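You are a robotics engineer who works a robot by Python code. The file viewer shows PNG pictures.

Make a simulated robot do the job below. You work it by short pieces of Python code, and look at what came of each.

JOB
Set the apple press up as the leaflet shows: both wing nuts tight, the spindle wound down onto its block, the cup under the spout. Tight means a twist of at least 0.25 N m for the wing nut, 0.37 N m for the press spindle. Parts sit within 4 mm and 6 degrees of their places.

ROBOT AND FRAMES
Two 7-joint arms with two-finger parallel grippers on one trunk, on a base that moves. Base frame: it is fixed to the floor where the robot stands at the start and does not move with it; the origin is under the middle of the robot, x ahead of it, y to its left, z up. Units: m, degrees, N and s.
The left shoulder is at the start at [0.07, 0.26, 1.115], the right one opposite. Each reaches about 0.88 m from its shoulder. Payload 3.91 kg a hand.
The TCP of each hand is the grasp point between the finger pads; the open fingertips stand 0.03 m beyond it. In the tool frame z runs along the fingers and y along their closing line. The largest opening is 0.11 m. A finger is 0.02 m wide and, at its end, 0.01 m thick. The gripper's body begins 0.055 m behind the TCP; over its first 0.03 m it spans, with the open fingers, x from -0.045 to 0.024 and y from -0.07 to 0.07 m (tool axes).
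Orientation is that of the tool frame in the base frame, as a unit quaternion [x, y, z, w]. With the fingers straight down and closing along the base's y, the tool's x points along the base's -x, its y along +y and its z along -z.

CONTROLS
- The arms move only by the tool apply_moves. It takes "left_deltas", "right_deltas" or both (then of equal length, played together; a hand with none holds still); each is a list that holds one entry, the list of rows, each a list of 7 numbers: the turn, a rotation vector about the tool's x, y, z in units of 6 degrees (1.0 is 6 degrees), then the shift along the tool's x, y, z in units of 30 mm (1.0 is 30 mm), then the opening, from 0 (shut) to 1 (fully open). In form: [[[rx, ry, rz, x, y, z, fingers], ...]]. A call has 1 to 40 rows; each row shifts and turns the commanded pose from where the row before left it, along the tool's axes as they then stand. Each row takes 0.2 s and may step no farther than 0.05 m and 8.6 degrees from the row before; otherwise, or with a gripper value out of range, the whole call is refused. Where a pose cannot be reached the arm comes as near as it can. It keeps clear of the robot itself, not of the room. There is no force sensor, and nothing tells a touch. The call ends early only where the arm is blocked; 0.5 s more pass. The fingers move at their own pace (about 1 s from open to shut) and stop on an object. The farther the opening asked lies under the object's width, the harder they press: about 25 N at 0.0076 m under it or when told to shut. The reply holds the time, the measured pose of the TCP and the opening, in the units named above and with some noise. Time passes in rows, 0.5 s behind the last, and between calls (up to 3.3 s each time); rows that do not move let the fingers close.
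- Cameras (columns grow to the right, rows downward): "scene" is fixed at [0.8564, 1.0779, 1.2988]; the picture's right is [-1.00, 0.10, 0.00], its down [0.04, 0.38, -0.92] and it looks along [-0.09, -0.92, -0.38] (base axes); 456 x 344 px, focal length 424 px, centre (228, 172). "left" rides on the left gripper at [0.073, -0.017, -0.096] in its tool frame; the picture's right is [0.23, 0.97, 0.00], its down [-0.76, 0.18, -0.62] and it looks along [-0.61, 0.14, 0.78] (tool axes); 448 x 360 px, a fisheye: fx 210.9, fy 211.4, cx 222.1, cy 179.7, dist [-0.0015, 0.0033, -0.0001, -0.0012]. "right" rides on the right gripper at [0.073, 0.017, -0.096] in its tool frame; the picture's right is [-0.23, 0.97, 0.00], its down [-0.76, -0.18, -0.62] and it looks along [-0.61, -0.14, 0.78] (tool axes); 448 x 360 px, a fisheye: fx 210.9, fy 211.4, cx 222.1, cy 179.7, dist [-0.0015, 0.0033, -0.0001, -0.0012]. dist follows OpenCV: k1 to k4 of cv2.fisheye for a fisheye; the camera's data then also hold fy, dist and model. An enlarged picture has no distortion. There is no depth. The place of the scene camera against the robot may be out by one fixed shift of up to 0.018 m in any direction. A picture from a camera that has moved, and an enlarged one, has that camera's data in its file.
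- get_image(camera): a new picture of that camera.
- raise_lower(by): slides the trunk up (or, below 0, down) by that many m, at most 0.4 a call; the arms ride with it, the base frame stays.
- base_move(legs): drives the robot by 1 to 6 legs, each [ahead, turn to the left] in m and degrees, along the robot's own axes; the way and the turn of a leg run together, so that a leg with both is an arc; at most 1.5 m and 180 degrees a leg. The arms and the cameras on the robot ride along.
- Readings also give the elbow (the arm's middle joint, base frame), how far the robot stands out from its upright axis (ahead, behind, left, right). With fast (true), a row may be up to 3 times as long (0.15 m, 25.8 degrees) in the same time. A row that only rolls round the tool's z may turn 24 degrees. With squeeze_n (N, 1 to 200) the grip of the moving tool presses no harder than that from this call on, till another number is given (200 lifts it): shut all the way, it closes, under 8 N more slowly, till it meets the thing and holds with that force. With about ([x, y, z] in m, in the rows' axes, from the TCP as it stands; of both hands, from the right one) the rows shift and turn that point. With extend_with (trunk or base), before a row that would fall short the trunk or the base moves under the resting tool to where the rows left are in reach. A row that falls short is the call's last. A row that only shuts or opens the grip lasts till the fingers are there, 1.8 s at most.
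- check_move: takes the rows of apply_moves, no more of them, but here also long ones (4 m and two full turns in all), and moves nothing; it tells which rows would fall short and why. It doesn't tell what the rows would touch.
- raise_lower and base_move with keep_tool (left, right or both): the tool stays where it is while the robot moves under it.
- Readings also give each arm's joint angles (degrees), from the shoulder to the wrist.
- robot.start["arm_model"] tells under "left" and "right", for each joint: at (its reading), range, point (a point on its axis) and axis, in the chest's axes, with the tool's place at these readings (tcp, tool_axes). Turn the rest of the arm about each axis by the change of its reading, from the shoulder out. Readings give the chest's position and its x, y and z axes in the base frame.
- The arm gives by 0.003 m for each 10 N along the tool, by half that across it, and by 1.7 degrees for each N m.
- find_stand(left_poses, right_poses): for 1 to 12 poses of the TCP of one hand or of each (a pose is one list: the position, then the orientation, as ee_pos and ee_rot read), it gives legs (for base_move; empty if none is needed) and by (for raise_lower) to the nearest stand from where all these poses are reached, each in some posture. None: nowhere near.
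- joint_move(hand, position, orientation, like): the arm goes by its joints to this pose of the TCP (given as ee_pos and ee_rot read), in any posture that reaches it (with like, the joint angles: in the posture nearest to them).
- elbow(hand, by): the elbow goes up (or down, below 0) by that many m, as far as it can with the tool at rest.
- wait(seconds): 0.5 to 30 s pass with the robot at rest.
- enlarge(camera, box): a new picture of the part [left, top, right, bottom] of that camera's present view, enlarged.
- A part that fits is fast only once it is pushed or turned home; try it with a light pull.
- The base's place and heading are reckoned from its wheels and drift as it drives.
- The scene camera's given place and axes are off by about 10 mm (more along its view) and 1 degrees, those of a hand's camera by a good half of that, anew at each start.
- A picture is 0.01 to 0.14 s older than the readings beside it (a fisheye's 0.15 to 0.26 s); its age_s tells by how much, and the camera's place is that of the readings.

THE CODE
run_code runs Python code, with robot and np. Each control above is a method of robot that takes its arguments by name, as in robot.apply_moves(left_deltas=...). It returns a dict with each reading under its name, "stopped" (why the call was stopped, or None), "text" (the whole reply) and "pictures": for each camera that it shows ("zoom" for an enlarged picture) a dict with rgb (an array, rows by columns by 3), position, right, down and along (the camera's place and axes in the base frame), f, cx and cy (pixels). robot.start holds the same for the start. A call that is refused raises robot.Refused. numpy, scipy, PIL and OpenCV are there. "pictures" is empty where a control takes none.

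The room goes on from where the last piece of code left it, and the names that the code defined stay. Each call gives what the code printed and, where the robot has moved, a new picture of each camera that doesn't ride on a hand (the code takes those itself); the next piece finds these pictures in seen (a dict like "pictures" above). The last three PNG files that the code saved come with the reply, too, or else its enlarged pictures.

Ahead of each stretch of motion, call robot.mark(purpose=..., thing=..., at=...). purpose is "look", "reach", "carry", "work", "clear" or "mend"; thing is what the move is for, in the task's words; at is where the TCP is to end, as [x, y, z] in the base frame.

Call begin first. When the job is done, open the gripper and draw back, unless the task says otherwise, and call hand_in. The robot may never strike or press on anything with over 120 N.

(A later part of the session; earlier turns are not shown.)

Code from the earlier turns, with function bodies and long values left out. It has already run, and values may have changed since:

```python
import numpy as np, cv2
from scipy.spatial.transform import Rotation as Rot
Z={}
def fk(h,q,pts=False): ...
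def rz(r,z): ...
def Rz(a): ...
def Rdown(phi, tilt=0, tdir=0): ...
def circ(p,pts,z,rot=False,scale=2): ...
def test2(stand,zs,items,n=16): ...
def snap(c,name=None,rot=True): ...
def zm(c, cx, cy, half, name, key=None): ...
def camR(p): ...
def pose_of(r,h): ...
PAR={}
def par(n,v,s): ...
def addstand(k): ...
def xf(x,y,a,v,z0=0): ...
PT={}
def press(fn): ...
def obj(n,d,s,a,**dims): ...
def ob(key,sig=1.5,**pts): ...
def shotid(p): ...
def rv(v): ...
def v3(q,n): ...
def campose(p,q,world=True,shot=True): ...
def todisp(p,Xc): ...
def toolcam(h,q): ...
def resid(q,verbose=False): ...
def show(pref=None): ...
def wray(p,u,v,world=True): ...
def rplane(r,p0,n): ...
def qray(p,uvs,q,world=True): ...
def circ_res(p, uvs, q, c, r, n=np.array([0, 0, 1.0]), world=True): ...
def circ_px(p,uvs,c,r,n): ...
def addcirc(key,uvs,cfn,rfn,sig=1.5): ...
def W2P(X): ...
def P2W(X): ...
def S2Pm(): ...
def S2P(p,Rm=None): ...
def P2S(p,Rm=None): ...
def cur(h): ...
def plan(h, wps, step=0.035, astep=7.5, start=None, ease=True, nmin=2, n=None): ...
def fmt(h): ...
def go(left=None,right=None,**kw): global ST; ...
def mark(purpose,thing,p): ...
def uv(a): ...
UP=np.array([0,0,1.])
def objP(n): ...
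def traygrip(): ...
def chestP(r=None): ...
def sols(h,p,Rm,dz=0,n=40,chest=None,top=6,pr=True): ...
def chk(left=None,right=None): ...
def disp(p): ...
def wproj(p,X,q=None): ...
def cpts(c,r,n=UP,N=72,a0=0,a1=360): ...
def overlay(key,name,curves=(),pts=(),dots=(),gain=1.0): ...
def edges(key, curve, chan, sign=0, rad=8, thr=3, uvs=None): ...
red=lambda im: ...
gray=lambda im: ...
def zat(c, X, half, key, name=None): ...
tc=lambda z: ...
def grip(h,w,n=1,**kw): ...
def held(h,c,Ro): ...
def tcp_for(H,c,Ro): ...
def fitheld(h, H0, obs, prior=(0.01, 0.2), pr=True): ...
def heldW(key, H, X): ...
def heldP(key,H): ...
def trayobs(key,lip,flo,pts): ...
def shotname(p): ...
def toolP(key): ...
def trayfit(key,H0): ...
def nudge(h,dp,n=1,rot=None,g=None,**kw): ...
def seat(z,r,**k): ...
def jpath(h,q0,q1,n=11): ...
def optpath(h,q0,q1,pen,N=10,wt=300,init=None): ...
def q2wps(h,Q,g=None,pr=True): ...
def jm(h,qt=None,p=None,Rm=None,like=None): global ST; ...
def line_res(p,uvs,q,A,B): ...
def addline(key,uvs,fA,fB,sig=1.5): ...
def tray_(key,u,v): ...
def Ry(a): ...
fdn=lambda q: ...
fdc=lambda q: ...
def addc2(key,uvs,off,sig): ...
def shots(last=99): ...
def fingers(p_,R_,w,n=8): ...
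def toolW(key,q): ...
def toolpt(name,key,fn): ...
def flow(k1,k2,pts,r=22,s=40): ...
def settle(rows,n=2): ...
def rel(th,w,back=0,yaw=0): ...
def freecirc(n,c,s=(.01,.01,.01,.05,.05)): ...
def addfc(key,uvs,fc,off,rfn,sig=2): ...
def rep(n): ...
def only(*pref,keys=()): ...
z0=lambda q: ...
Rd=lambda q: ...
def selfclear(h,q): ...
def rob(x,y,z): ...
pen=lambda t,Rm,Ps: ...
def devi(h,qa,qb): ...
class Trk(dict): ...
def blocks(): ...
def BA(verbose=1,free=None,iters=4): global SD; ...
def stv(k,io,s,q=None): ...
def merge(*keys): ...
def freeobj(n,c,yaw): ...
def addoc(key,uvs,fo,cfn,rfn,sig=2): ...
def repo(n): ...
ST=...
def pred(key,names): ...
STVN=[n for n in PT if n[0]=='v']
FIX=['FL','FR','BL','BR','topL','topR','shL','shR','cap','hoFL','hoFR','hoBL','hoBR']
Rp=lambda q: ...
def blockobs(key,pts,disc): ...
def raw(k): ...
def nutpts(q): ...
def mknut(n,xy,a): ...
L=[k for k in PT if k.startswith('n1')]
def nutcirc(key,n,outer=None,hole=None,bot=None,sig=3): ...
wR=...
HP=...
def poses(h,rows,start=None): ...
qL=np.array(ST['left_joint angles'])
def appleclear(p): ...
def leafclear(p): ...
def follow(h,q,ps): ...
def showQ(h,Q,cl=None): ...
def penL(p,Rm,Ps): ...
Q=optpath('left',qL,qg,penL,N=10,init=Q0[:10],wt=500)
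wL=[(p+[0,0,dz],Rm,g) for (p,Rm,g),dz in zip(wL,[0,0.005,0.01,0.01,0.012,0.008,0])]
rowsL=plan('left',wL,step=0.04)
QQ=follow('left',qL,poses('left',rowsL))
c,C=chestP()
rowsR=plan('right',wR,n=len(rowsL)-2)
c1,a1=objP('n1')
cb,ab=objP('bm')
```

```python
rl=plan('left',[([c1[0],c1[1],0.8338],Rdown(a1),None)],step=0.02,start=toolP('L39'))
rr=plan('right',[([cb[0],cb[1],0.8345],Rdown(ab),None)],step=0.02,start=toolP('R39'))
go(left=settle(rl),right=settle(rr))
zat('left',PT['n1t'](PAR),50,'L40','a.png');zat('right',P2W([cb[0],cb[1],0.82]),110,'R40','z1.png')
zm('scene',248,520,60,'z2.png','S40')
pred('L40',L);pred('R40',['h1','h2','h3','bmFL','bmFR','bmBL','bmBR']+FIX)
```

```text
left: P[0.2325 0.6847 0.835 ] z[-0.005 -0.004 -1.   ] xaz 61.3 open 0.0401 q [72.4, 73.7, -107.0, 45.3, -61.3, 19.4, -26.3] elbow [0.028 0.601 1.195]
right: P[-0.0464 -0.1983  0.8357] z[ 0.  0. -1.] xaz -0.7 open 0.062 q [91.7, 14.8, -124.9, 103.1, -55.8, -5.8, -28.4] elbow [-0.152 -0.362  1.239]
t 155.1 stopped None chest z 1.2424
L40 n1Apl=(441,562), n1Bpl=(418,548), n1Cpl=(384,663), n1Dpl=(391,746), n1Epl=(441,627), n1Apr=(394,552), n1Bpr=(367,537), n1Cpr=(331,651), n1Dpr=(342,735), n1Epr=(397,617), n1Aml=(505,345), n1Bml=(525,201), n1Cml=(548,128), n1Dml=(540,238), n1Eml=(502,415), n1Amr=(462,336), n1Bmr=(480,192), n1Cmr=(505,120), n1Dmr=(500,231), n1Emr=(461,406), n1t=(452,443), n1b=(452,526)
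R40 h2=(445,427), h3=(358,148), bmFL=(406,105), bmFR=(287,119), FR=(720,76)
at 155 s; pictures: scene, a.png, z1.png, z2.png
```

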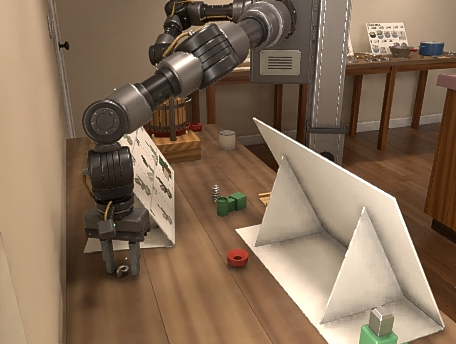

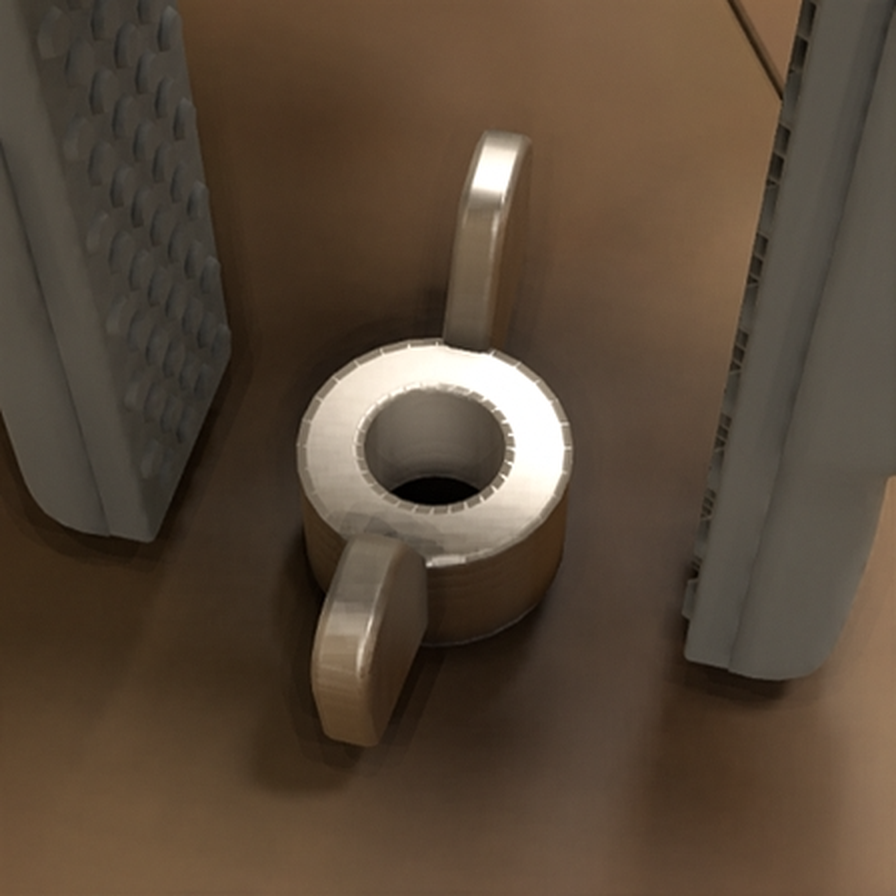

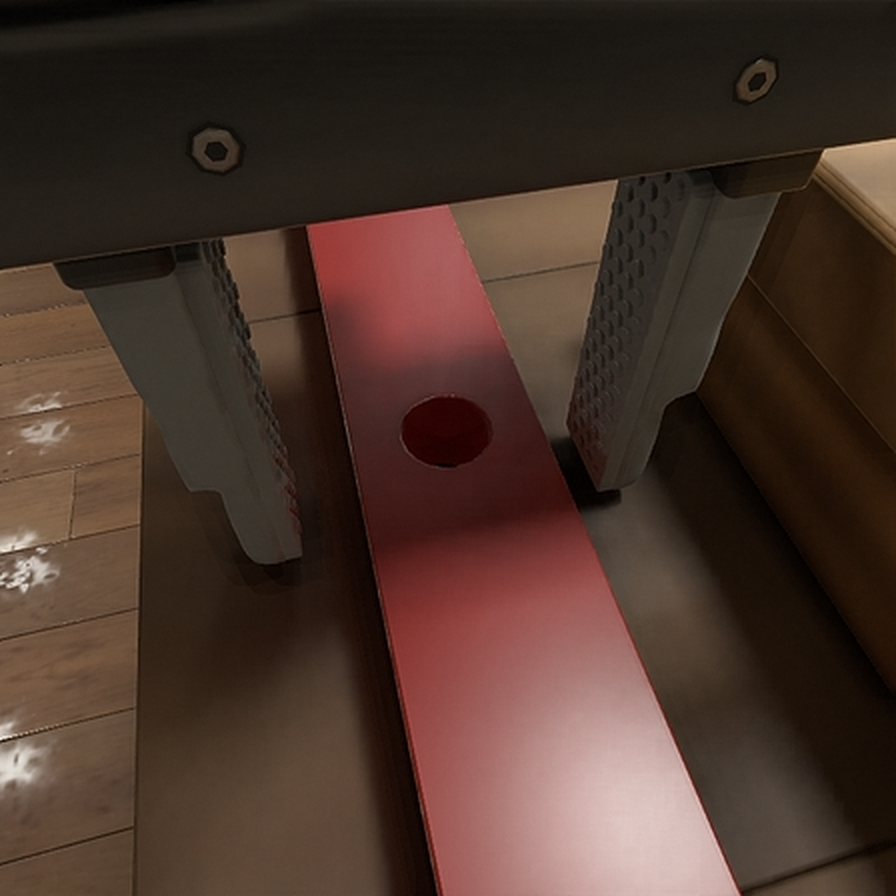

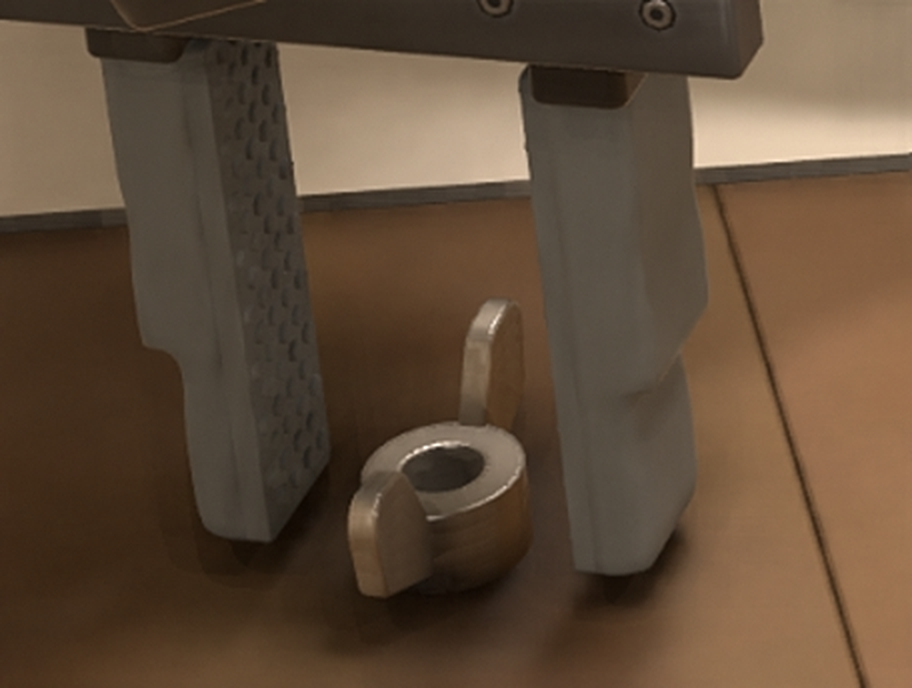

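```python
def nutobs(key,outer=None,hole=None,bot=None,sig=3,**pts):
    q=PAR;M=nutpts(q);o=[('p',key,M[k],v,sig*2.5) for k,v in pts.items()]
    if outer:o.append(('c',key,(0,0,q['nth']),q['ntr'],UP,outer,sig))
    if hole:o.append(('c',key,(0,0,q['nth']),q['nti'],UP,hole,sig))
    if bot:o.append(('c',key,(0,0,0),q['ntr'],UP,bot,sig*1.5))
    return o
HN0=(np.array([0,0,0.033]),np.diag([1.,-1,-1]))
o40=dict(outer=[(298,445),(310,405),(350,362),(410,339),(500,353),(552,395),(573,448),(560,500),(520,543),(460,565),(345,530),(310,490)],hole=[(355,447),(372,408),(435,382),(490,400),(515,447),(497,492),(440,514),(380,495)],bot=[(555,580),(515,622),(460,643)])
HN=fitheld('left',HN0,nutobs('L40',**o40,Apl=(426,565),Aml=(490,351),Amr=(443,340),Cml=(530,140),Cmr=(487,133),Dpl=(376,744),Dpr=(327,734),Cpl=(362,668),Cpr=(314,657)),prior=(0.01,0.01));print(np.round(HN[0]*1000,1))
for nm,(u,v),y in (('Lnear',(152,541),-0.02),('Lfar',(231,352),-0.02),('Rnear',(686,660),0.02)):
    o,d=tray_('L40',u,v)
    for yy in (y,): print(nm,np.round((o+d*(yy-o[1])/d[1])*1000,1),'at z=.03',np.round((o+d*(0.03-o[2])/d[2])*1000,1))
nutcirc('L40','n1',**o40);BA(0)
p,Rm=toolP('L40');print(np.round(p,4),np.round(Rm[:,2],4),objP('n1'))
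# finger tip from the scene view
for (u,v),X in (((272,540),(0.01,-0.02,0.03)),((329,457),(-0.01,-0.02,0.03)),((576,570),(0.01,0.02,0.03))):
    print((u,v),np.round(wproj(Z['S40'],P2W(p+Rm@np.array(X)))[0]))
pred('S40',['n1t','n1Dpl'])
```

```text
fit rms 0.58 dt mm [0.8 0.5 0.6] dr deg [-0.2  0.  -0. ] sd [0.5 0.2 0.7] [0.5 0.5 0.4]
[ 0.8  0.5 33.6]
Lnear [ 75.9 -20.  -90.1] at z=.03 [ 9.4 21.1 30. ]
Lfar [ 76.  -20.  -90.1] at z=.03 [-9.8 21.1 30. ]
Rnear [ 2619.3    20.  -4694. ] at z=.03 [  9.6 -21.   30. ]
rms 0.71
[0.2326 0.6832 0.8337] [-0.0054 -0.0026 -1.    ] (array([0.2333, 0.684 , 0.8008]), np.float64(61.40431354304548))
(272, 540) [573. 578.]
(329, 457) [628. 487.]
(576, 570) [281. 550.]
S40 n1t=(444,469), n1Dpl=(387,594)
at 155 s; pictures: none, as the robot has not moved
```

```python
rl=[[0,0,0,0.0008/0.03,0.0003/0.03,0.0011/0.03,0.03/0.11],[0,0,0,0,0,0,0]]
rr=[[0,0,0,0,0,0,0.05/0.11],[0,0,0,0,0,0,0]]
go(left=settle(rl),right=settle(rr))
zat('left',PT['n1t'](PAR),50,'L41','a.png');zat('right',P2W([cb[0],cb[1],0.82]),150,'R41','z1.png')
zm('scene',248,520,60,'z2.png','S41')
```

```text
left: P[0.2329 0.6853 0.8342] z[-0.003 -0.003 -1.   ] xaz 61.3 open 0.0199 q [72.3, 73.5, -107.2, 44.7, -61.3, 19.9, -26.6] elbow [0.026 0.6   1.192]
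right: P[-0.0468 -0.198   0.837 ] z[ 0.002 -0.    -1.   ] xaz -0.7 open 0.0376 q [91.7, 14.8, -124.9, 103.2, -55.9, -5.9, -28.3] elbow [-0.149 -0.359  1.236]
t 156.4 stopped None chest z 1.2424
at 156 s; pictures: scene, a.png, z1.png, z2.png
```

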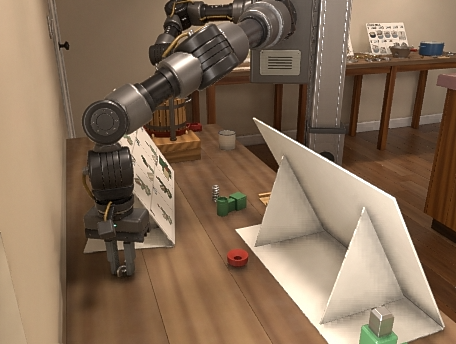

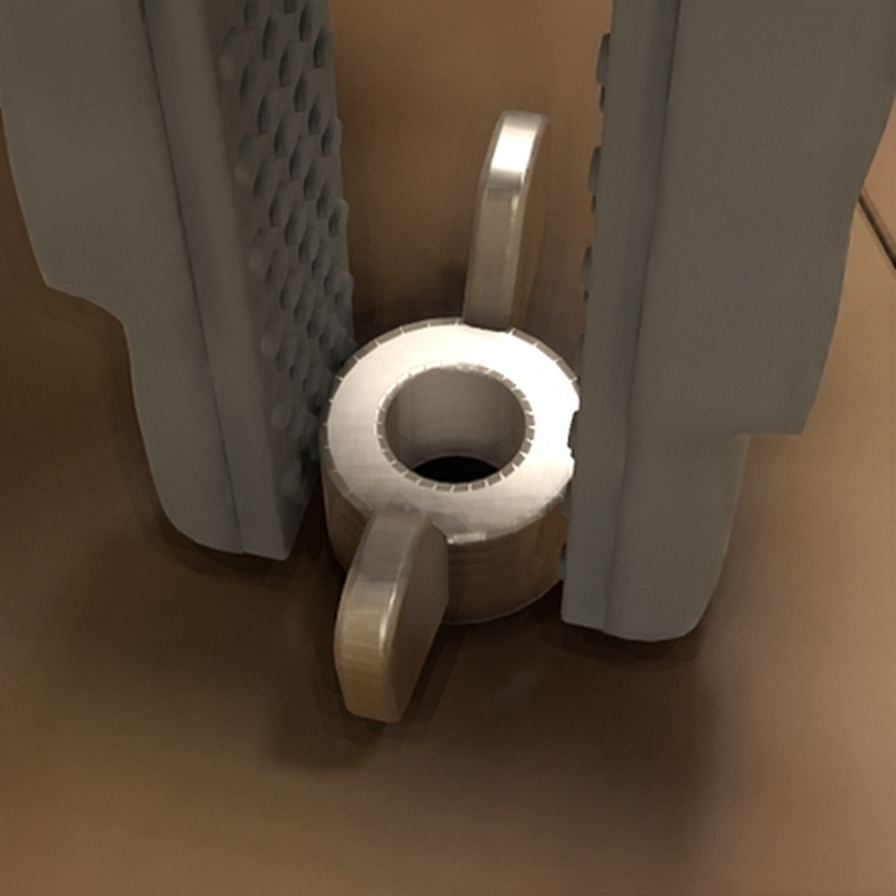

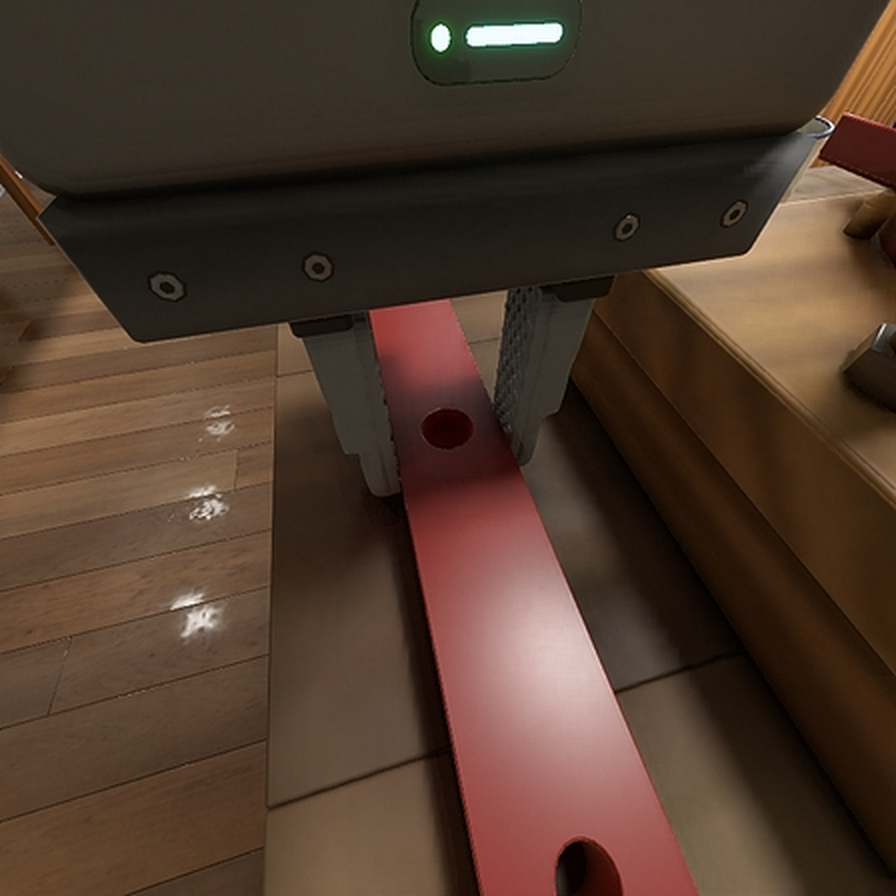

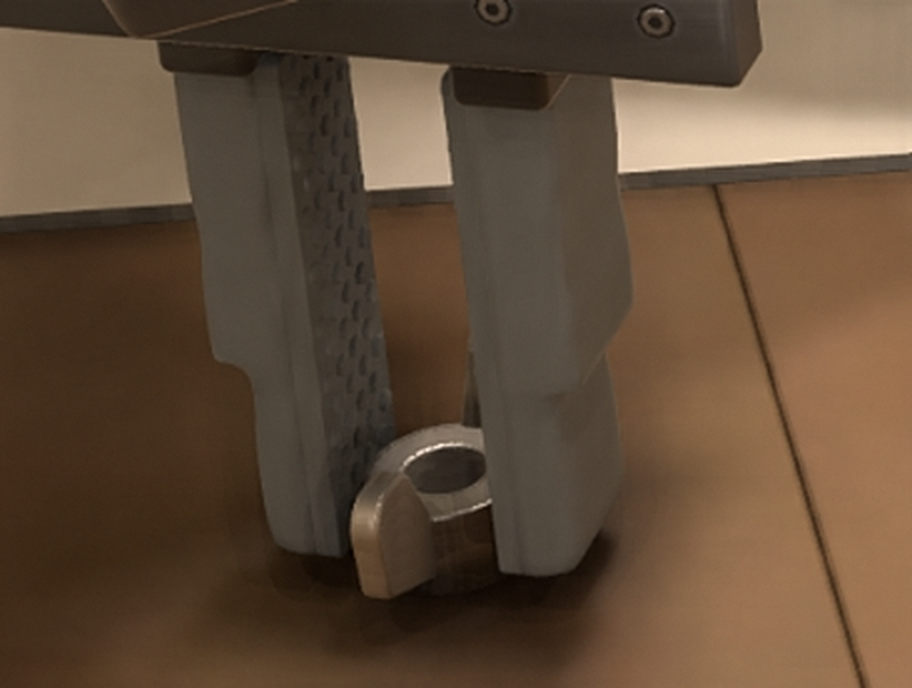

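```python
o41=dict(outer=[(320,425),(332,385),(372,340),(432,318),(520,333),(570,372),(545,520),(485,543),(367,510),(332,468)],hole=[(377,425),(394,387),(457,361),(512,379),(536,425),(518,470),(462,492),(402,473)],bot=[(545,595),(500,617),(460,622)])
HN=fitheld('left',HN,nutobs('L41',**o41,Apl=(447,543),Aml=(511,330),Amr=(463,319),Cml=(549,120),Cmr=(506,113),Dpl=(398,722),Dpr=(349,712),Cpl=(385,646),Cpr=(336,635)),prior=(0.01,0.02));print(np.round(HN[0]*1000,1))
ob('R41',1.5,h2=(447,428));BA(0)
p,Rm=toolP('R41');HB=(Rm.T@(cb-p),Rm.T@Rz(ab));print(np.round(HB[0]*1000,1),Rot.from_matrix(HB[1]).as_euler('xyz',degrees=True))
print('left post');sols('left',[0,0.108,1.11],Rdown(160));print('wait');sols('left',[-0.0,0.21,1.14],Rdown(160))
print('right post');sols('right',[0,-0.108,1.11],Rdown(90));print('spindle L');sols('left',[0,0,1.19],Rdown(160));print('spindle R');sols('right',[0,0,1.19],Rdown(90))
print({k:np.round(W2P(PT[k](PAR)),4) for k in FIX})
```

```text
fit rms 0.57 dt mm [-1.  -0.6 -0.4] dr deg [-0.4 -0.1  0. ] sd [0.6 0.3 0.8] [0.9 0.7 0.5]
[-0.2 -0.1 33.2]
rms 0.71
[-1.6  0.1 34.6] [179.9715  -0.1771   0.1433]
left post
    [ 131   22 -114  134  -59   23 -155] margin 10 self 0.132 elbow [0.07 0.32 1.47] j5 [-0.02  0.13  1.37]
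wait
right post
    [ 127    4 -116  104  -58   30 -104] margin 26 self 0.091 elbow [-0.17 -0.27  1.46] j5 [-0.04 -0.1   1.37]
spindle L
    [ 143    7 -119  112  -49   40 -158] margin 14 self 0.086 elbow [-0.01  0.25  1.53] j5 [-0.04  0.03  1.44]
spindle R
    [ 137   -8 -110   95  -57   44  -97] margin 15 self 0.052 elbow [-0.18 -0.17  1.51] j5 [-0.05  0.01  1.44]
{'FL': array([-0.0839,  0.1336,  0.8689]), 'FR': array([-0.0839, -0.1336,  0.8689]), 'BL': array([0.0839, 0.1336, 0.8689]), 'BR': array([ 0.0839, -0.1336,  0.8689]), 'topL': array([0.    , 0.1079, 1.0857]), 'topR': array([-0.    , -0.1079,  1.0857]), 'shL': array([0.    , 0.1079, 1.0457]), 'shR': array([-0.    , -0.1079,  1.0457]), 'cap': array([0.2062, 0.0781, 0.9094]), 'hoFL': array([0.1555, 0.1022, 0.849 ]), 'hoFR': array([0.1821, 0.0274, 0.849 ]), 'hoBL': array([0.2303, 0.1289, 0.849 ]), 'hoBR': array([0.257, 0.054, 0.849])}
at 156 s; pictures: none, as the robot has not moved
```

```python
qL=np.array(ST['left_joint angles'])
gl=sols('left',[0.11,0.18,1.15],Rdown(115));qg=[q for q in gl if q[2]<0][0]
ql=sols('left',[c1[0],c1[1],0.885],Rdown(a1),pr=False);q0=[q for q in ql if q[2]<-60 and q[5]>-30][0]
init=Q[::-1][1:-1].copy();init[:,6]=np.linspace(q0[6],qg[6],12)[1:-1]
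Q2=optpath('left',q0,qg,penL,N=10,init=init,wt=500);showQ('left',Q2,leafclear)
```

```text
[ 138   35 -126  121  -66   30  130] margin 18 self 0.159 elbow [0.06 0.41 1.47] j5 [0.07 0.19 1.41]
    [-48 142  65 120 -76  29 129] margin 5 self 0.167 elbow [0.07 0.42 1.44] j5 [0.07 0.19 1.41]
[  89   78 -117   52  -67   17  -26] [0.233 0.684 0.885] [-0. -0. -1.] 61 0.026
[  90   91 -109   68  -70    9   -3] [0.179 0.696 0.898] [ 0.04 -0.03 -1.  ] 84 0.045
[  90  102 -104   89  -72    2   13] [0.121 0.669 0.911] [ 0.06 -0.04 -1.  ] 91 0.044
[  90  106 -103  108  -74   -3   16] [0.083 0.613 0.919] [ 0.06 -0.04 -1.  ] 80 0.045
[  93  105 -104  120  -75   -7   21] [0.072 0.551 0.926] [ 0.09 -0.05 -0.99] 72 0.044
[  99  101 -109  130  -76   -8   35] [0.059 0.486 0.93 ] [ 0.08 -0.1  -0.99] 72 0.045
[ 107   93 -116  134  -77   -4   47] [0.054 0.432 0.942] [ 0.01 -0.13 -0.99] 71 0.045
[ 117   80 -123  136  -77    3   63] [0.06  0.379 0.971] [-0.06 -0.11 -0.99] 73 0.045
[ 126   66 -128  135  -73   10   79] [0.075 0.329 1.014] [-0.07 -0.06 -1.  ] 79 0.045
[ 132   54 -129  133  -70   17   96] [0.09  0.281 1.061] [-0.05 -0.02 -1.  ] 88 0.045
[ 136   44 -128  128  -67   24  113] [0.101 0.231 1.106] [-0.03 -0.01 -1.  ] 101 0.048
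[ 138   35 -126  121  -66   30  130] [0.11 0.18 1.15] [ 0. -0. -1.] 115 0.074
at 156 s; pictures: none, as the robot has not moved
```

```python
w=q2wps('left',Q2,pr=False)
pL,RL=cur('left')
def lean(Rm,phi):
    z=Rm[:,2];return Rdown(phi,np.degrees(np.arccos(-z[2])),np.degrees(np.arctan2(z[1],z[0])))
wL=[(pL+[0,0.002,0.04],None,None),([0.19,0.698,0.91],Rdown(66,2,-60),None),([0.125,0.672,0.93],Rdown(72,6,-60),None),([0.082,0.57,0.95],Rdown(76,11,-60),None),([0.07,0.44,0.975],Rdown(82,14,-80),None),([0.082,0.32,1.04],Rdown(92,8,-100),None),([0.11,0.18,1.15],Rdown(115),None)]
rowsL=plan('left',wL,step=0.04);print(len(rowsL));chk(left=rowsL)
print(np.round([min(leafclear(p+Rm@x) for x in HP) for p,Rm in poses('left',rowsL)],3))
print(np.round([min(appleclear(p+Rm@x) for x in HP) for p,Rm in poses('left',rowsL)],3))
pT,RT=tcp_for(HB,np.array([0,0,1.0857+0.014]),Rz(-90));print(pT,RT[:,2],RT[:,0])
pR,RR=cur('right')
wR=[(pR+[0,-0.003,0.06],None,None),([-0.046,-0.198,1.05],None,None),([-0.038,-0.17,1.135],Rdown(-8),None),([-0.012,-0.06,1.152],Rdown(-60),None),(pT+[0,0,0.008],RT,None),(pT,RT,None)]
rowsR=plan('right',wR,n=len(rowsL));chk(right=rowsR)
BP=np.array([[x,y,0] for x in np.linspace(-0.13,0.13,27) for y in(-0.019,0.019)])
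def postclear(X): return min(np.hypot(np.hypot(X[0],X[1]-s*0.108)-0.009,max(0,X[2]-1.0857)) for s in(1,-1))
print(np.round([min(postclear(p+Rm@(HB[0]+HB[1]@x)) for x in BP) for p,Rm in poses('right',rowsR)],3))
print(np.round([np.abs(np.array(r[:3])).max()*6 for r in rowsR],1))
```

```text
21
CHK every row is in reach
[0.028 0.03  0.035 0.036 0.045 0.04  0.046 0.051 0.052 0.052 0.05  0.049
 0.048 0.048 0.048 0.048 0.049 0.049 0.056 0.068 0.074]
[0.208 0.208 0.181 0.146 0.11  0.088 0.071 0.058 0.051 0.049 0.07  0.088
 0.104 0.131 0.165 0.202 0.241 0.283 0.325 0.355 0.369]
[ 0.0001 -0.0015  1.1343] [ 0.0005 -0.0031 -1.    ] [ 0.0025 -1.      0.0031]
CHK every row is in reach
[0.064 0.065 0.066 0.065 0.065 0.064 0.063 0.055 0.044 0.036 0.029 0.026
 0.029 0.031 0.032 0.032 0.031 0.03  0.027 0.024 0.017]
[0.  0.  0.  0.  0.  0.  0.6 3.  3.  6.3 7.7 7.7 7.7 7.7 7.7 7.7 7.7 7.7
 7.7 5.8 1. ]
at 156 s; pictures: scene
```

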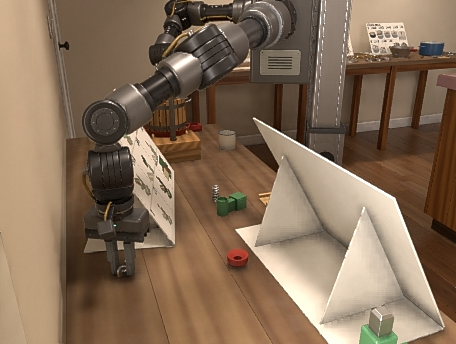

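```python
mark('carry','beam',pT)
go(left=rowsL[:3],right=rowsR[:3])
z=zm('right',470,520,330,'a.png','R42')
print(poses('right',[],None), np.round(poses('right',rowsR[:3],(pR,RR))[-1][0],4))
def heldpx(key,H,X):
    tcam,Rcam=toolcam(Z[key]['cam'],PAR);return todisp(Z[key],(H[0]+np.atleast_2d(X)@H[1].T-tcam)@Rcam)
print(np.round(heldpx('R42',HB,[[0,0,0.0225],[0.108,0,0.0225],[0.1297,0.0187,0.0225],[0.1297,-0.0187,0.0225]])))
```

```text
left: P[0.2028 0.6951 0.9037] z[ 0.009 -0.02  -1.   ] xaz 64.8 open 0.0199 q [83.7, 84.9, -103.8, 58.5, -71.7, 11.1, -24.8] elbow [-0.022  0.645  1.235]
right: P[-0.0475 -0.2007  0.9135] z[ 0.  0. -1.] xaz -0.7 open 0.0376 q [99.6, 17.0, -120.7, 109.7, -60.7, -0.4, -24.3] elbow [-0.161 -0.372  1.294]
t 158.2 stopped None chest z 1.2483
[] [-0.0468 -0.2009  0.9127]
[[448. 452.]
 [522. 695.]
 [615. 783.]
 [494. 842.]]
at 158 s; pictures: scene, a.png
```

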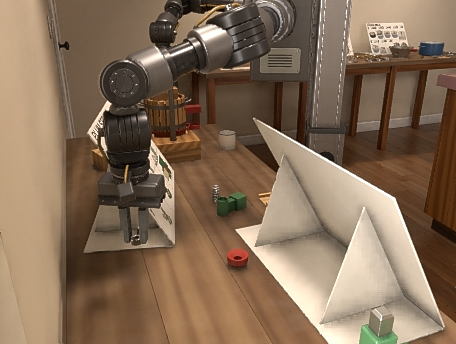

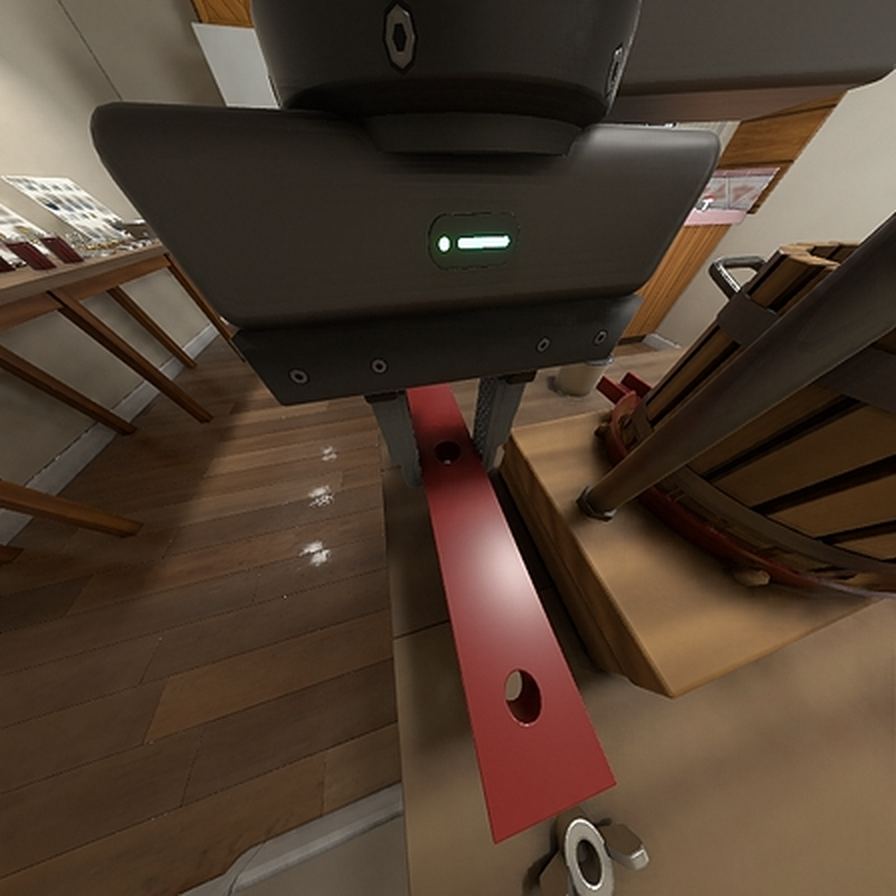

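```python
go(left=settle(rowsL[3:]),right=settle(rowsR[3:]))
zm('right',470,520,220,'a.png','R43');zat('left',PT['topL'](PAR),50,'L43','z1.png');zm('scene',335,165,70,'z2.png','S43')
print(np.round(heldpx('R43',HB,[[0,0,0.0225],[0.108,0,0.0225],[0.1297,0.0187,0.0225],[0.1297,-0.0187,0.0225]])))
for k in('R43','L43','S43'): pred(k,FIX+STVN)
```

```text
left: P[0.1132 0.1792 1.1494] z[-0.002  0.004 -1.   ] xaz 115.1 open 0.0199 q [132.6, 37.0, -118.5, 119.8, -72.9, 28.3, 128.5] elbow [0.07  0.418 1.456]
right: P[-0.0016 -0.0029  1.1352] z[-0.004 -0.001 -1.   ] xaz -89.4 open 0.0376 q [122.0, -7.1, -100.5, 97.0, -71.1, 29.9, 80.6] elbow [-0.133 -0.204  1.442]
t 163.4 stopped None chest z 1.2493
[[ 398.  128.]
 [ 594.  770.]
 [ 840. 1002.]
 [ 520. 1157.]]
R43 FL=(251,221), FR=(289,754), BL=(470,176), BR=(641,634), topR=(543,707), shL=(351,51), shR=(510,673), cap=(670,175), hoFL=(567,205), hoFR=(645,287), hoBL=(637,159), hoBR=(718,231), v10ip=(531,268), v10im=(545,301), v10op=(549,264), v10om=(563,297), v11ip=(506,235), v11im=(528,262), v11op=(520,227), v11om=(542,253), v12ip=(475,211), v12im=(502,231), v12op=(485,200), v12om=(512,219), v13ip=(439,197), v13im=(469,208), v13op=(445,184), v13om=(474,195), v14ip=(401,194), v14im=(433,196), v14op=(402,180), v14om=(433,182), v15ip=(363,200), v15im=(395,194), v15op=(360,186), v15om=(391,180), v16ip=(329,217), v16im=(357,202), v16op=(321,204), v16om=(350,190), v17ip=(299,244), v17im=(323,221), v17op=(287,233), v17om=(311,211), v18ip=(277,279), v18im=(295,249), v18op=(261,272), v18om=(279,242), v19ip=(266,321), v19im=(274,285), v19op=(247,319), v19om=(256,284), v0ip=(268,367), v0im=(265,328), v0op=(247,372), v0om=(245,333), v1ip=(285,412), v1im=(270,374), v1op=(265,424), v1om=(250,386), v2ip=(318,450), v2im=(290,418), v2op=(301,470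), v2om=(273,437), v3ip=(363,475), v3im=(325,455), v3op=(353,500), v3om=(314,479), v4ip=(415,482), v4im=(371,477), v4op=(413,510), v4om=(369,505), v5ip=(465,470), v5im=(423,481), v5op=(472,497), v5om=(429,509), v6ip=(507,441), v6im=(473,466), v6op=(522,463), v6om=(487,489), v7ip=(536,400), v7im=(513,434), v7op=(555,416), v7om=(532,451), v8ip=(549,354), v8im=(539,393), v8op=(569,362), v8om=(560,402), v9ip=(546,309), v9im=(549,346), v9op=(566,310), v9om=(570,348)
L43 FL=(140,843), FR=(324,265), topL=(311,365), shL=(190,436), v10ip=(4,145), v10im=(22,117), v11im=(2,151), v12ip=(10,237), v13ip=(42,289), v13im=(14,245), v13op=(18,296), v14ip=(93,339), v14im=(50,298), v14op=(75,354), v14om=(31,312), v15ip=(159,380), v15im=(103,347), v15op=(149,403), v15om=(93,368), v16ip=(231,406), v16im=(170,386), v16op=(233,434), v16om=(171,413), v17ip=(301,411), v17im=(243,408), v17op=(314,442), v17om=(255,438), v18ip=(358,396), v18im=(311,410), v18op=(381,425), v18om=(334,440), v19ip=(395,363), v19im=(365,392), v19op=(425,387), v19om=(395,417), v0ip=(409,317), v0im=(399,356), v0op=(441,334), v0om=(432,374), v1ip=(400,265), v1im=(409,308), v1op=(430,274), v1om=(441,318), v2ip=(371,213), v2im=(396,256), v2op=(398,214), v2om=(424,257), v3ip=(328,166), v3im=(365,205), v3op=(349,161), v3om=(386,199), v4ip=(276,128), v4im=(320,159), v4op=(290,118), v4om=(334,149), v5ip=(219,101), v5im=(267,123), v5op=(226,87), v5om=(273,108), v6ip=(163,85), v6im=(210,97), v6op=(162,69), v6om=(209,81), v7ip=(109,82), v7im=(154,84), v7op=(102,64), v7om=(146,66), v8ip=(63,91), v8im=(101,82), v8op=(50,74), v8om=(87,66), v9ip=(27,112), v9im=(56,94), v9op=(8,97), v9om=(38,79)
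S43 topL=(491,225), topR=(321,99), shL=(501,394), shR=(331,248), v10ip=(192,556), v10im=(182,543), v10op=(158,559), v10om=(149,546), v11ip=(225,570), v11im=(195,559), v11op=(194,575), v11om=(165,563), v12ip=(278,580), v12im=(232,572), v12op=(254,586), v12om=(208,578), v13ip=(346,585), v13im=(288,581), v13op=(331,593), v13om=(273,589), v14ip=(422,585), v14im=(358,585), v14op=(418,593), v14om=(354,593), v15ip=(498,579), v15im=(435,584), v15op=(505,586), v15om=(442,592), v16ip=(565,569), v16im=(510,578), v16op=(582,575), v16om=(527,584), v17ip=(616,555), v17im=(574,567), v17op=(641,559), v17om=(600,571), v18ip=(646,539), v18im=(622,552), v18op=(677,541), v18om=(653,554), v19ip=(654,523), v19im=(649,536), v19op=(687,522), v19om=(682,536), v0ip=(639,508), v0im=(653,520), v0op=(671,505), v0om=(685,518), v1ip=(604,495), v1im=(635,506), v1op=(631,491), v1om=(662,501), v2ip=(551,487), v2im=(596,494), v2op=(572,481), v2om=(617,488), v3ip=(487,482), v3im=(541,486), v3op=(500,476), v3om=(554,479), v4ip=(417,482), v4im=(476,482), v4op=(420,476), v4om=(479,475), v5ip=(346,487), v5im=(405,483), v5op=(340,481), v5om=(399,477), v6ip=(282,497), v6im=(335,489), v6op=(267,491), v6om=(320,483), v7ip=(230,509), v7im=(272,498), v7op=(207,505), v7om=(249,495), v8ip=(195,524), v8im=(223,512), v8op=(166,522), v8om=(194,510), v9ip=(182,541), v9im=(191,527), v9op=(149,541), v9om=(159,527)
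at 163 s; pictures: scene, a.png, z1.png, z2.png
```

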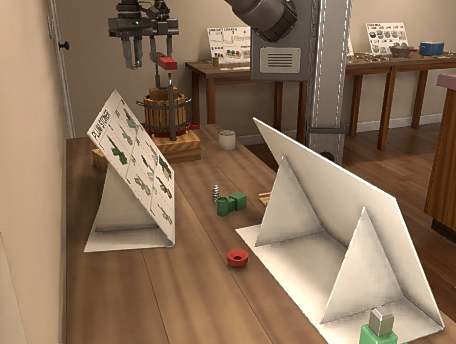

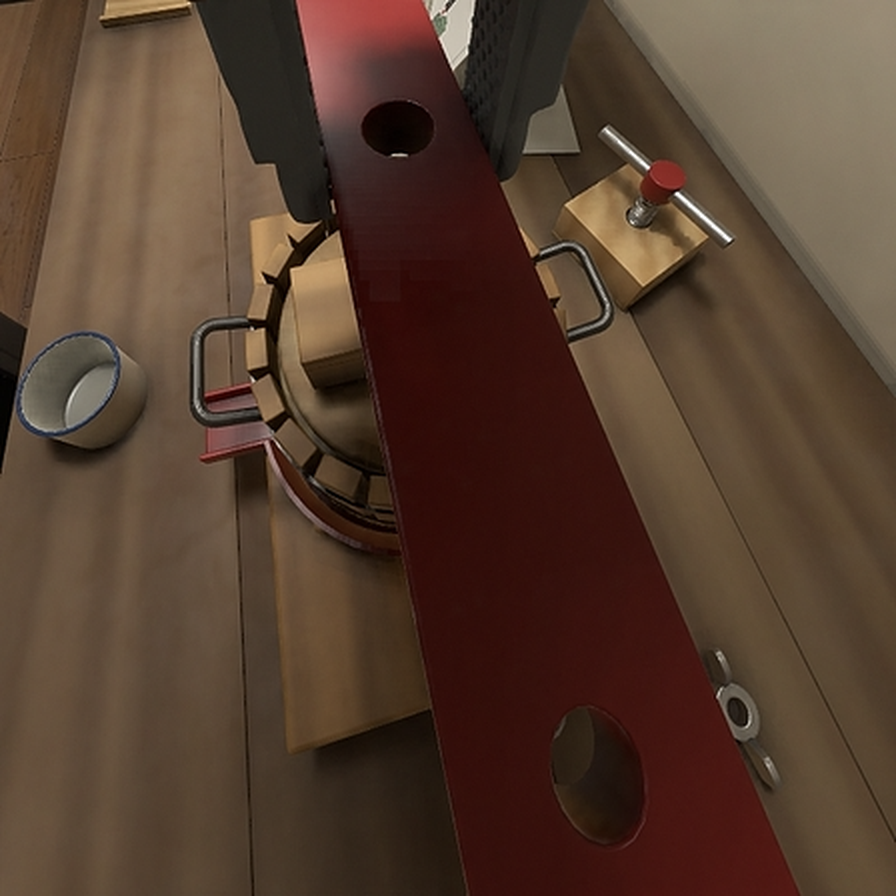

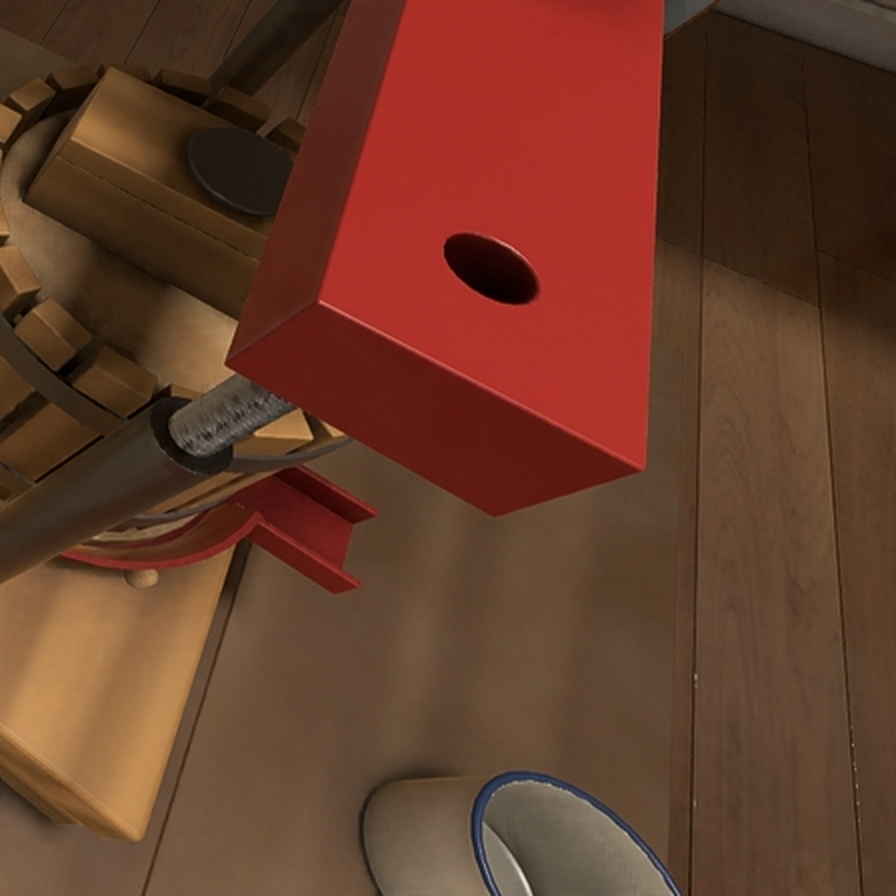

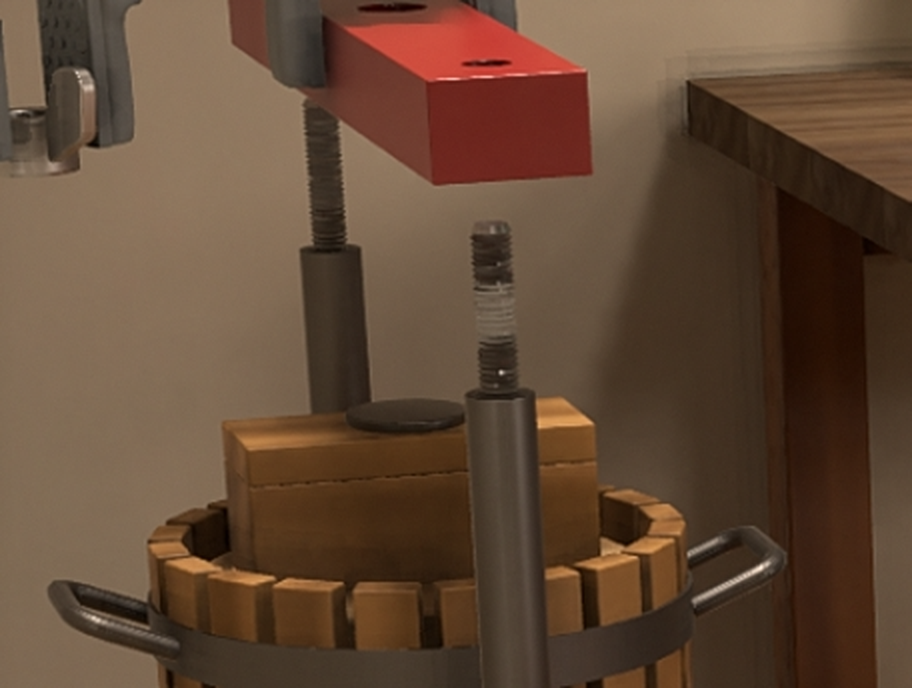

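```python
def mkbeam(n,c):
    fo=freeobj(n,c,-90);F=fo[0]
    for nm,sx,sy,sz in (('LtB',-1,1,1),('LtF',-1,-1,1),('LbB',-1,1,0),('LbF',-1,-1,0),('RtB',1,1,1),('RtF',1,-1,1),('RbB',1,1,0),('RbF',1,-1,0)):
        PT[n+nm]=F(lambda q,sx=sx,sy=sy,sz=sz:(sx*q['bml'],sy*q['bmw'],sz*q['bmh']))
    for nm,x in (('hL',-0.1079),('hC',0),('hR',0.1079)):
        PT[n+nm]=F(lambda q,x=x:(x,0,q['bmh']));PT[n+nm+'b']=F(lambda q,x=x:(x,0,0))
    return fo
par('bme',0.006,0.002);par('bmc',0.009,0.002)
BQ=mkbeam('bq',[0,0,1.1])
ob('L43',2,bqLtB=(320,301),bqLtF=(645,468),bqLbB=(226,363),bqLbF=(495,517),FL=(141,842),shL=(191,436))
addcirc('L43',[(444,245),(465,233),(500,242),(530,265),(540,290),(522,304),(485,297),(455,272)],PT['bqhL'],lambda q:q['bme'],2)
ob('S43',1.5,bqLtB=(427,80),bqLtF=(587,71),bqLbB=(433,185),bqLbF=(592,175),bqRbB=(232,41),bqhL=(486,63),topL=(490,224),shL=(500,395),topR=(321,101),shR=(330,248))
addcirc('R43',[(361,128),(372,108),(398,100),(425,108),(436,128),(425,149),(400,157),(372,148)],PT['bqhC'],lambda q:q['bmc'],2)
addcirc('R43',[(551,750),(560,718),(585,705),(615,718),(638,755),(648,800),(637,835),(612,848),(580,832),(558,792)],PT['bqhR'],lambda q:q['bme'],2)
addline('R43',[(424,0),(540,275),(620,470),(795,896)],PT['bqLtB'],PT['bqRtB'],2)
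ob('R43',2,FR=(288,753),FL=(251,219),cap=(664,175),n2t=(738,712),v0op=(247,372),v0om=(245,333),v19om=(256,283),v3op=(353,500),v3om=(315,479))
BA();repo('bq');print({k:round(PAR[k]*1000,2) for k in('bme','bmc','bml','bmw','bmh')})
for k in('bqhLb','bqhRb','topL','topR'): print(k,np.round(W2P(PT[k](PAR))*1000,1))
c_,R_=heldP('R43',HB);print('via hand',np.round(c_*1000,1),Rot.from_matrix(R_).as_euler('xyz',degrees=True))
```

```text
R1base hobFR [-0.   4.4]
L6 foL [ 2.5 -5. ]
R21c bkBR [-4.8 -5.9]
L28n n1Eml [13.7 21.1]
rms 0.71
bq P [ -0.7  -1.2 230.2] rot [  0.1   0.  -89.6] sd [0.7 1.  0.5] [0.1 0.3 0.1]
{'bme': np.float64(5.96), 'bmc': np.float64(9.13), 'bml': np.float64(129.59), 'bmw': np.float64(18.65), 'bmh': np.float64(23.15)}
bqhLb [  -1.5  106.7 1099.4]
bqhRb [  -0.  -109.1 1099. ]
topL [   0.   107.9 1085.7]
topR [  -0.  -107.9 1085.7]
via hand [  -1.    -0.9 1099.3] [ -0.2481   0.2146 -89.6339]
at 163 s; pictures: none, as the robot has not moved
```

```python
rows=nudge('right',[0.0008,0.0011,-0.006],1,rot=[0,0,-0.38])+nudge('right',[0,0,-0.0125],2)
go(right=settle(rows))
zm('right',470,520,220,'a.png','R44');zat('left',PT['topL'](PAR),50,'L44','z1.png');zm('scene',335,165,70,'z2.png','S44')
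print(np.round(heldpx('R44',HB,[[0,0,0.0225],[0.108,0,0.0225]])))
```

```text
right: P[-0.0008 -0.0014  1.1156] z[ 0.002 -0.003 -1.   ] xaz -89.9 open 0.0376 q [120.7, -7.7, -101.7, 97.8, -69.8, 27.7, 82.3] elbow [-0.131 -0.204  1.429]
t 164.6 stopped None chest z 1.2489
[[398. 128.]
 [594. 770.]]
at 165 s; pictures: scene, a.png, z1.png, z2.png
```

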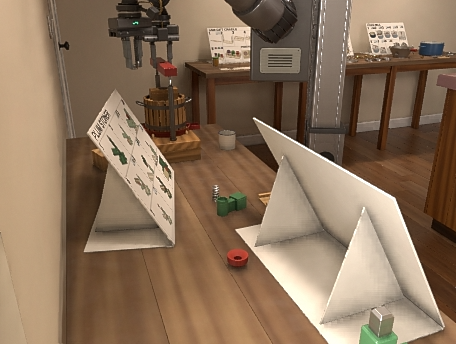

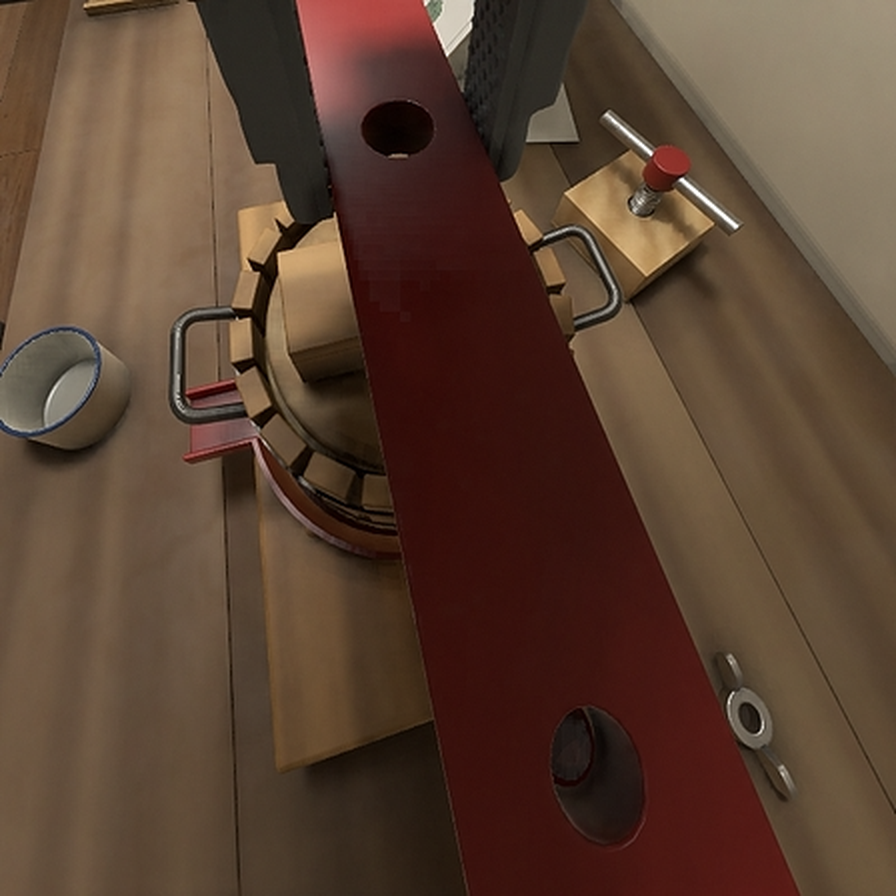

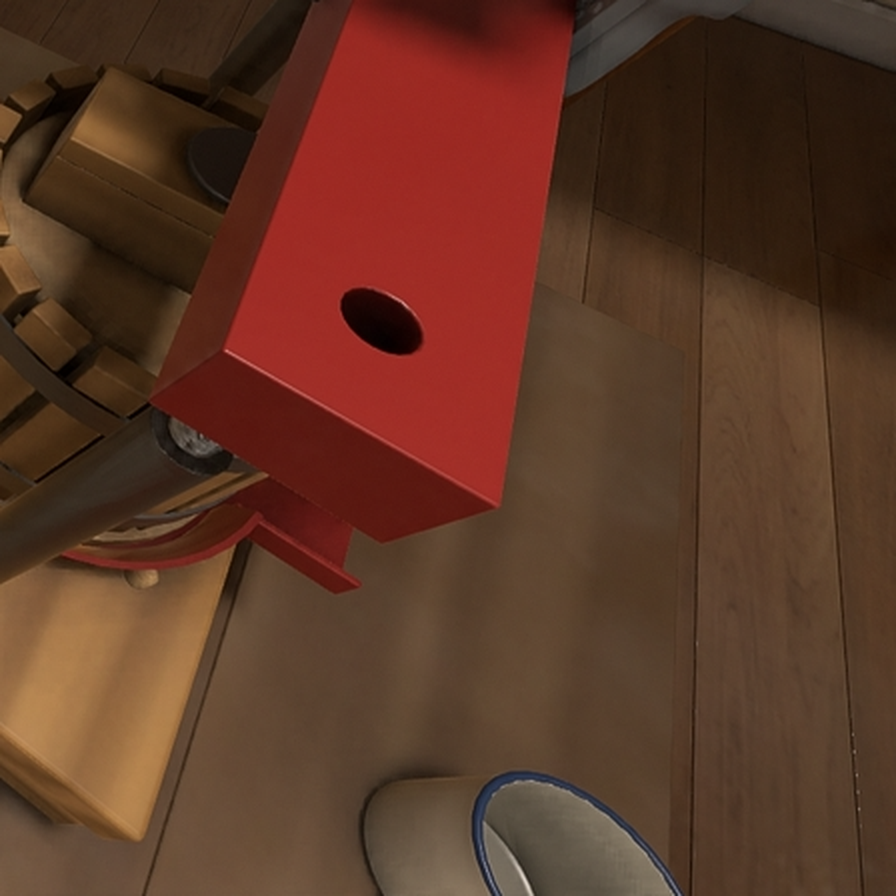

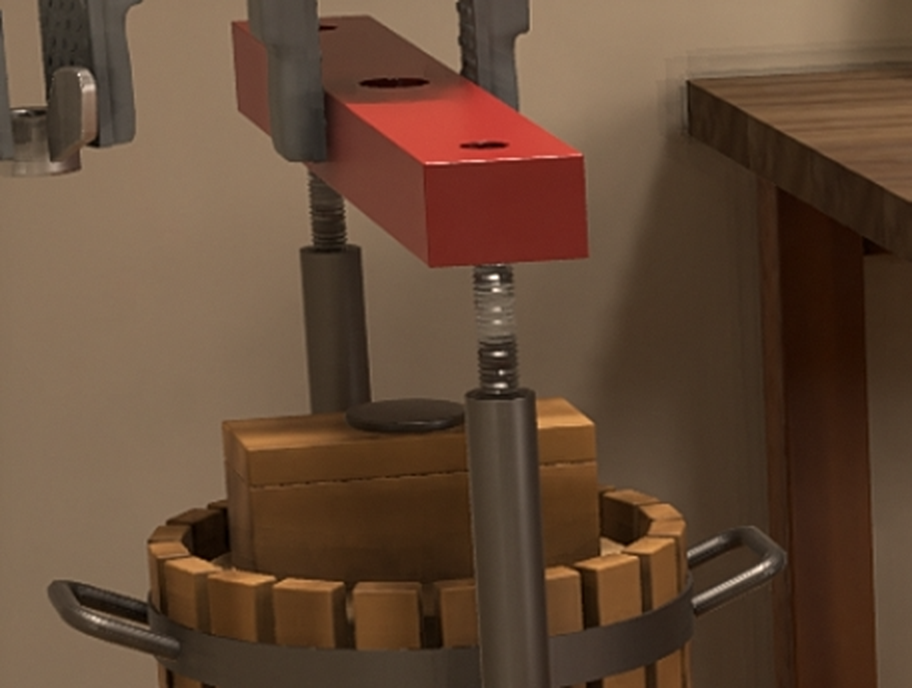

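```python
go(right=settle(nudge('right',[0,0,-0.028],3)+nudge('right',[0,0,-0.007],2)))
zm('right',470,520,220,'a.png','R45');zat('left',PT['topL'](PAR),50,'L45','z1.png');zm('scene',335,165,70,'z2.png','S45')
```

```text
right: P[ 0.0004 -0.0028  1.0828] z[ 0.004 -0.002 -1.   ] xaz -90.0 open 0.0376 q [116.8, -8.0, -103.4, 99.1, -68.6, 23.2, 83.4] elbow [-0.12  -0.208  1.409]
t 166.1 stopped None chest z 1.249
at 166 s; pictures: scene, a.png, z1.png, z2.png
```

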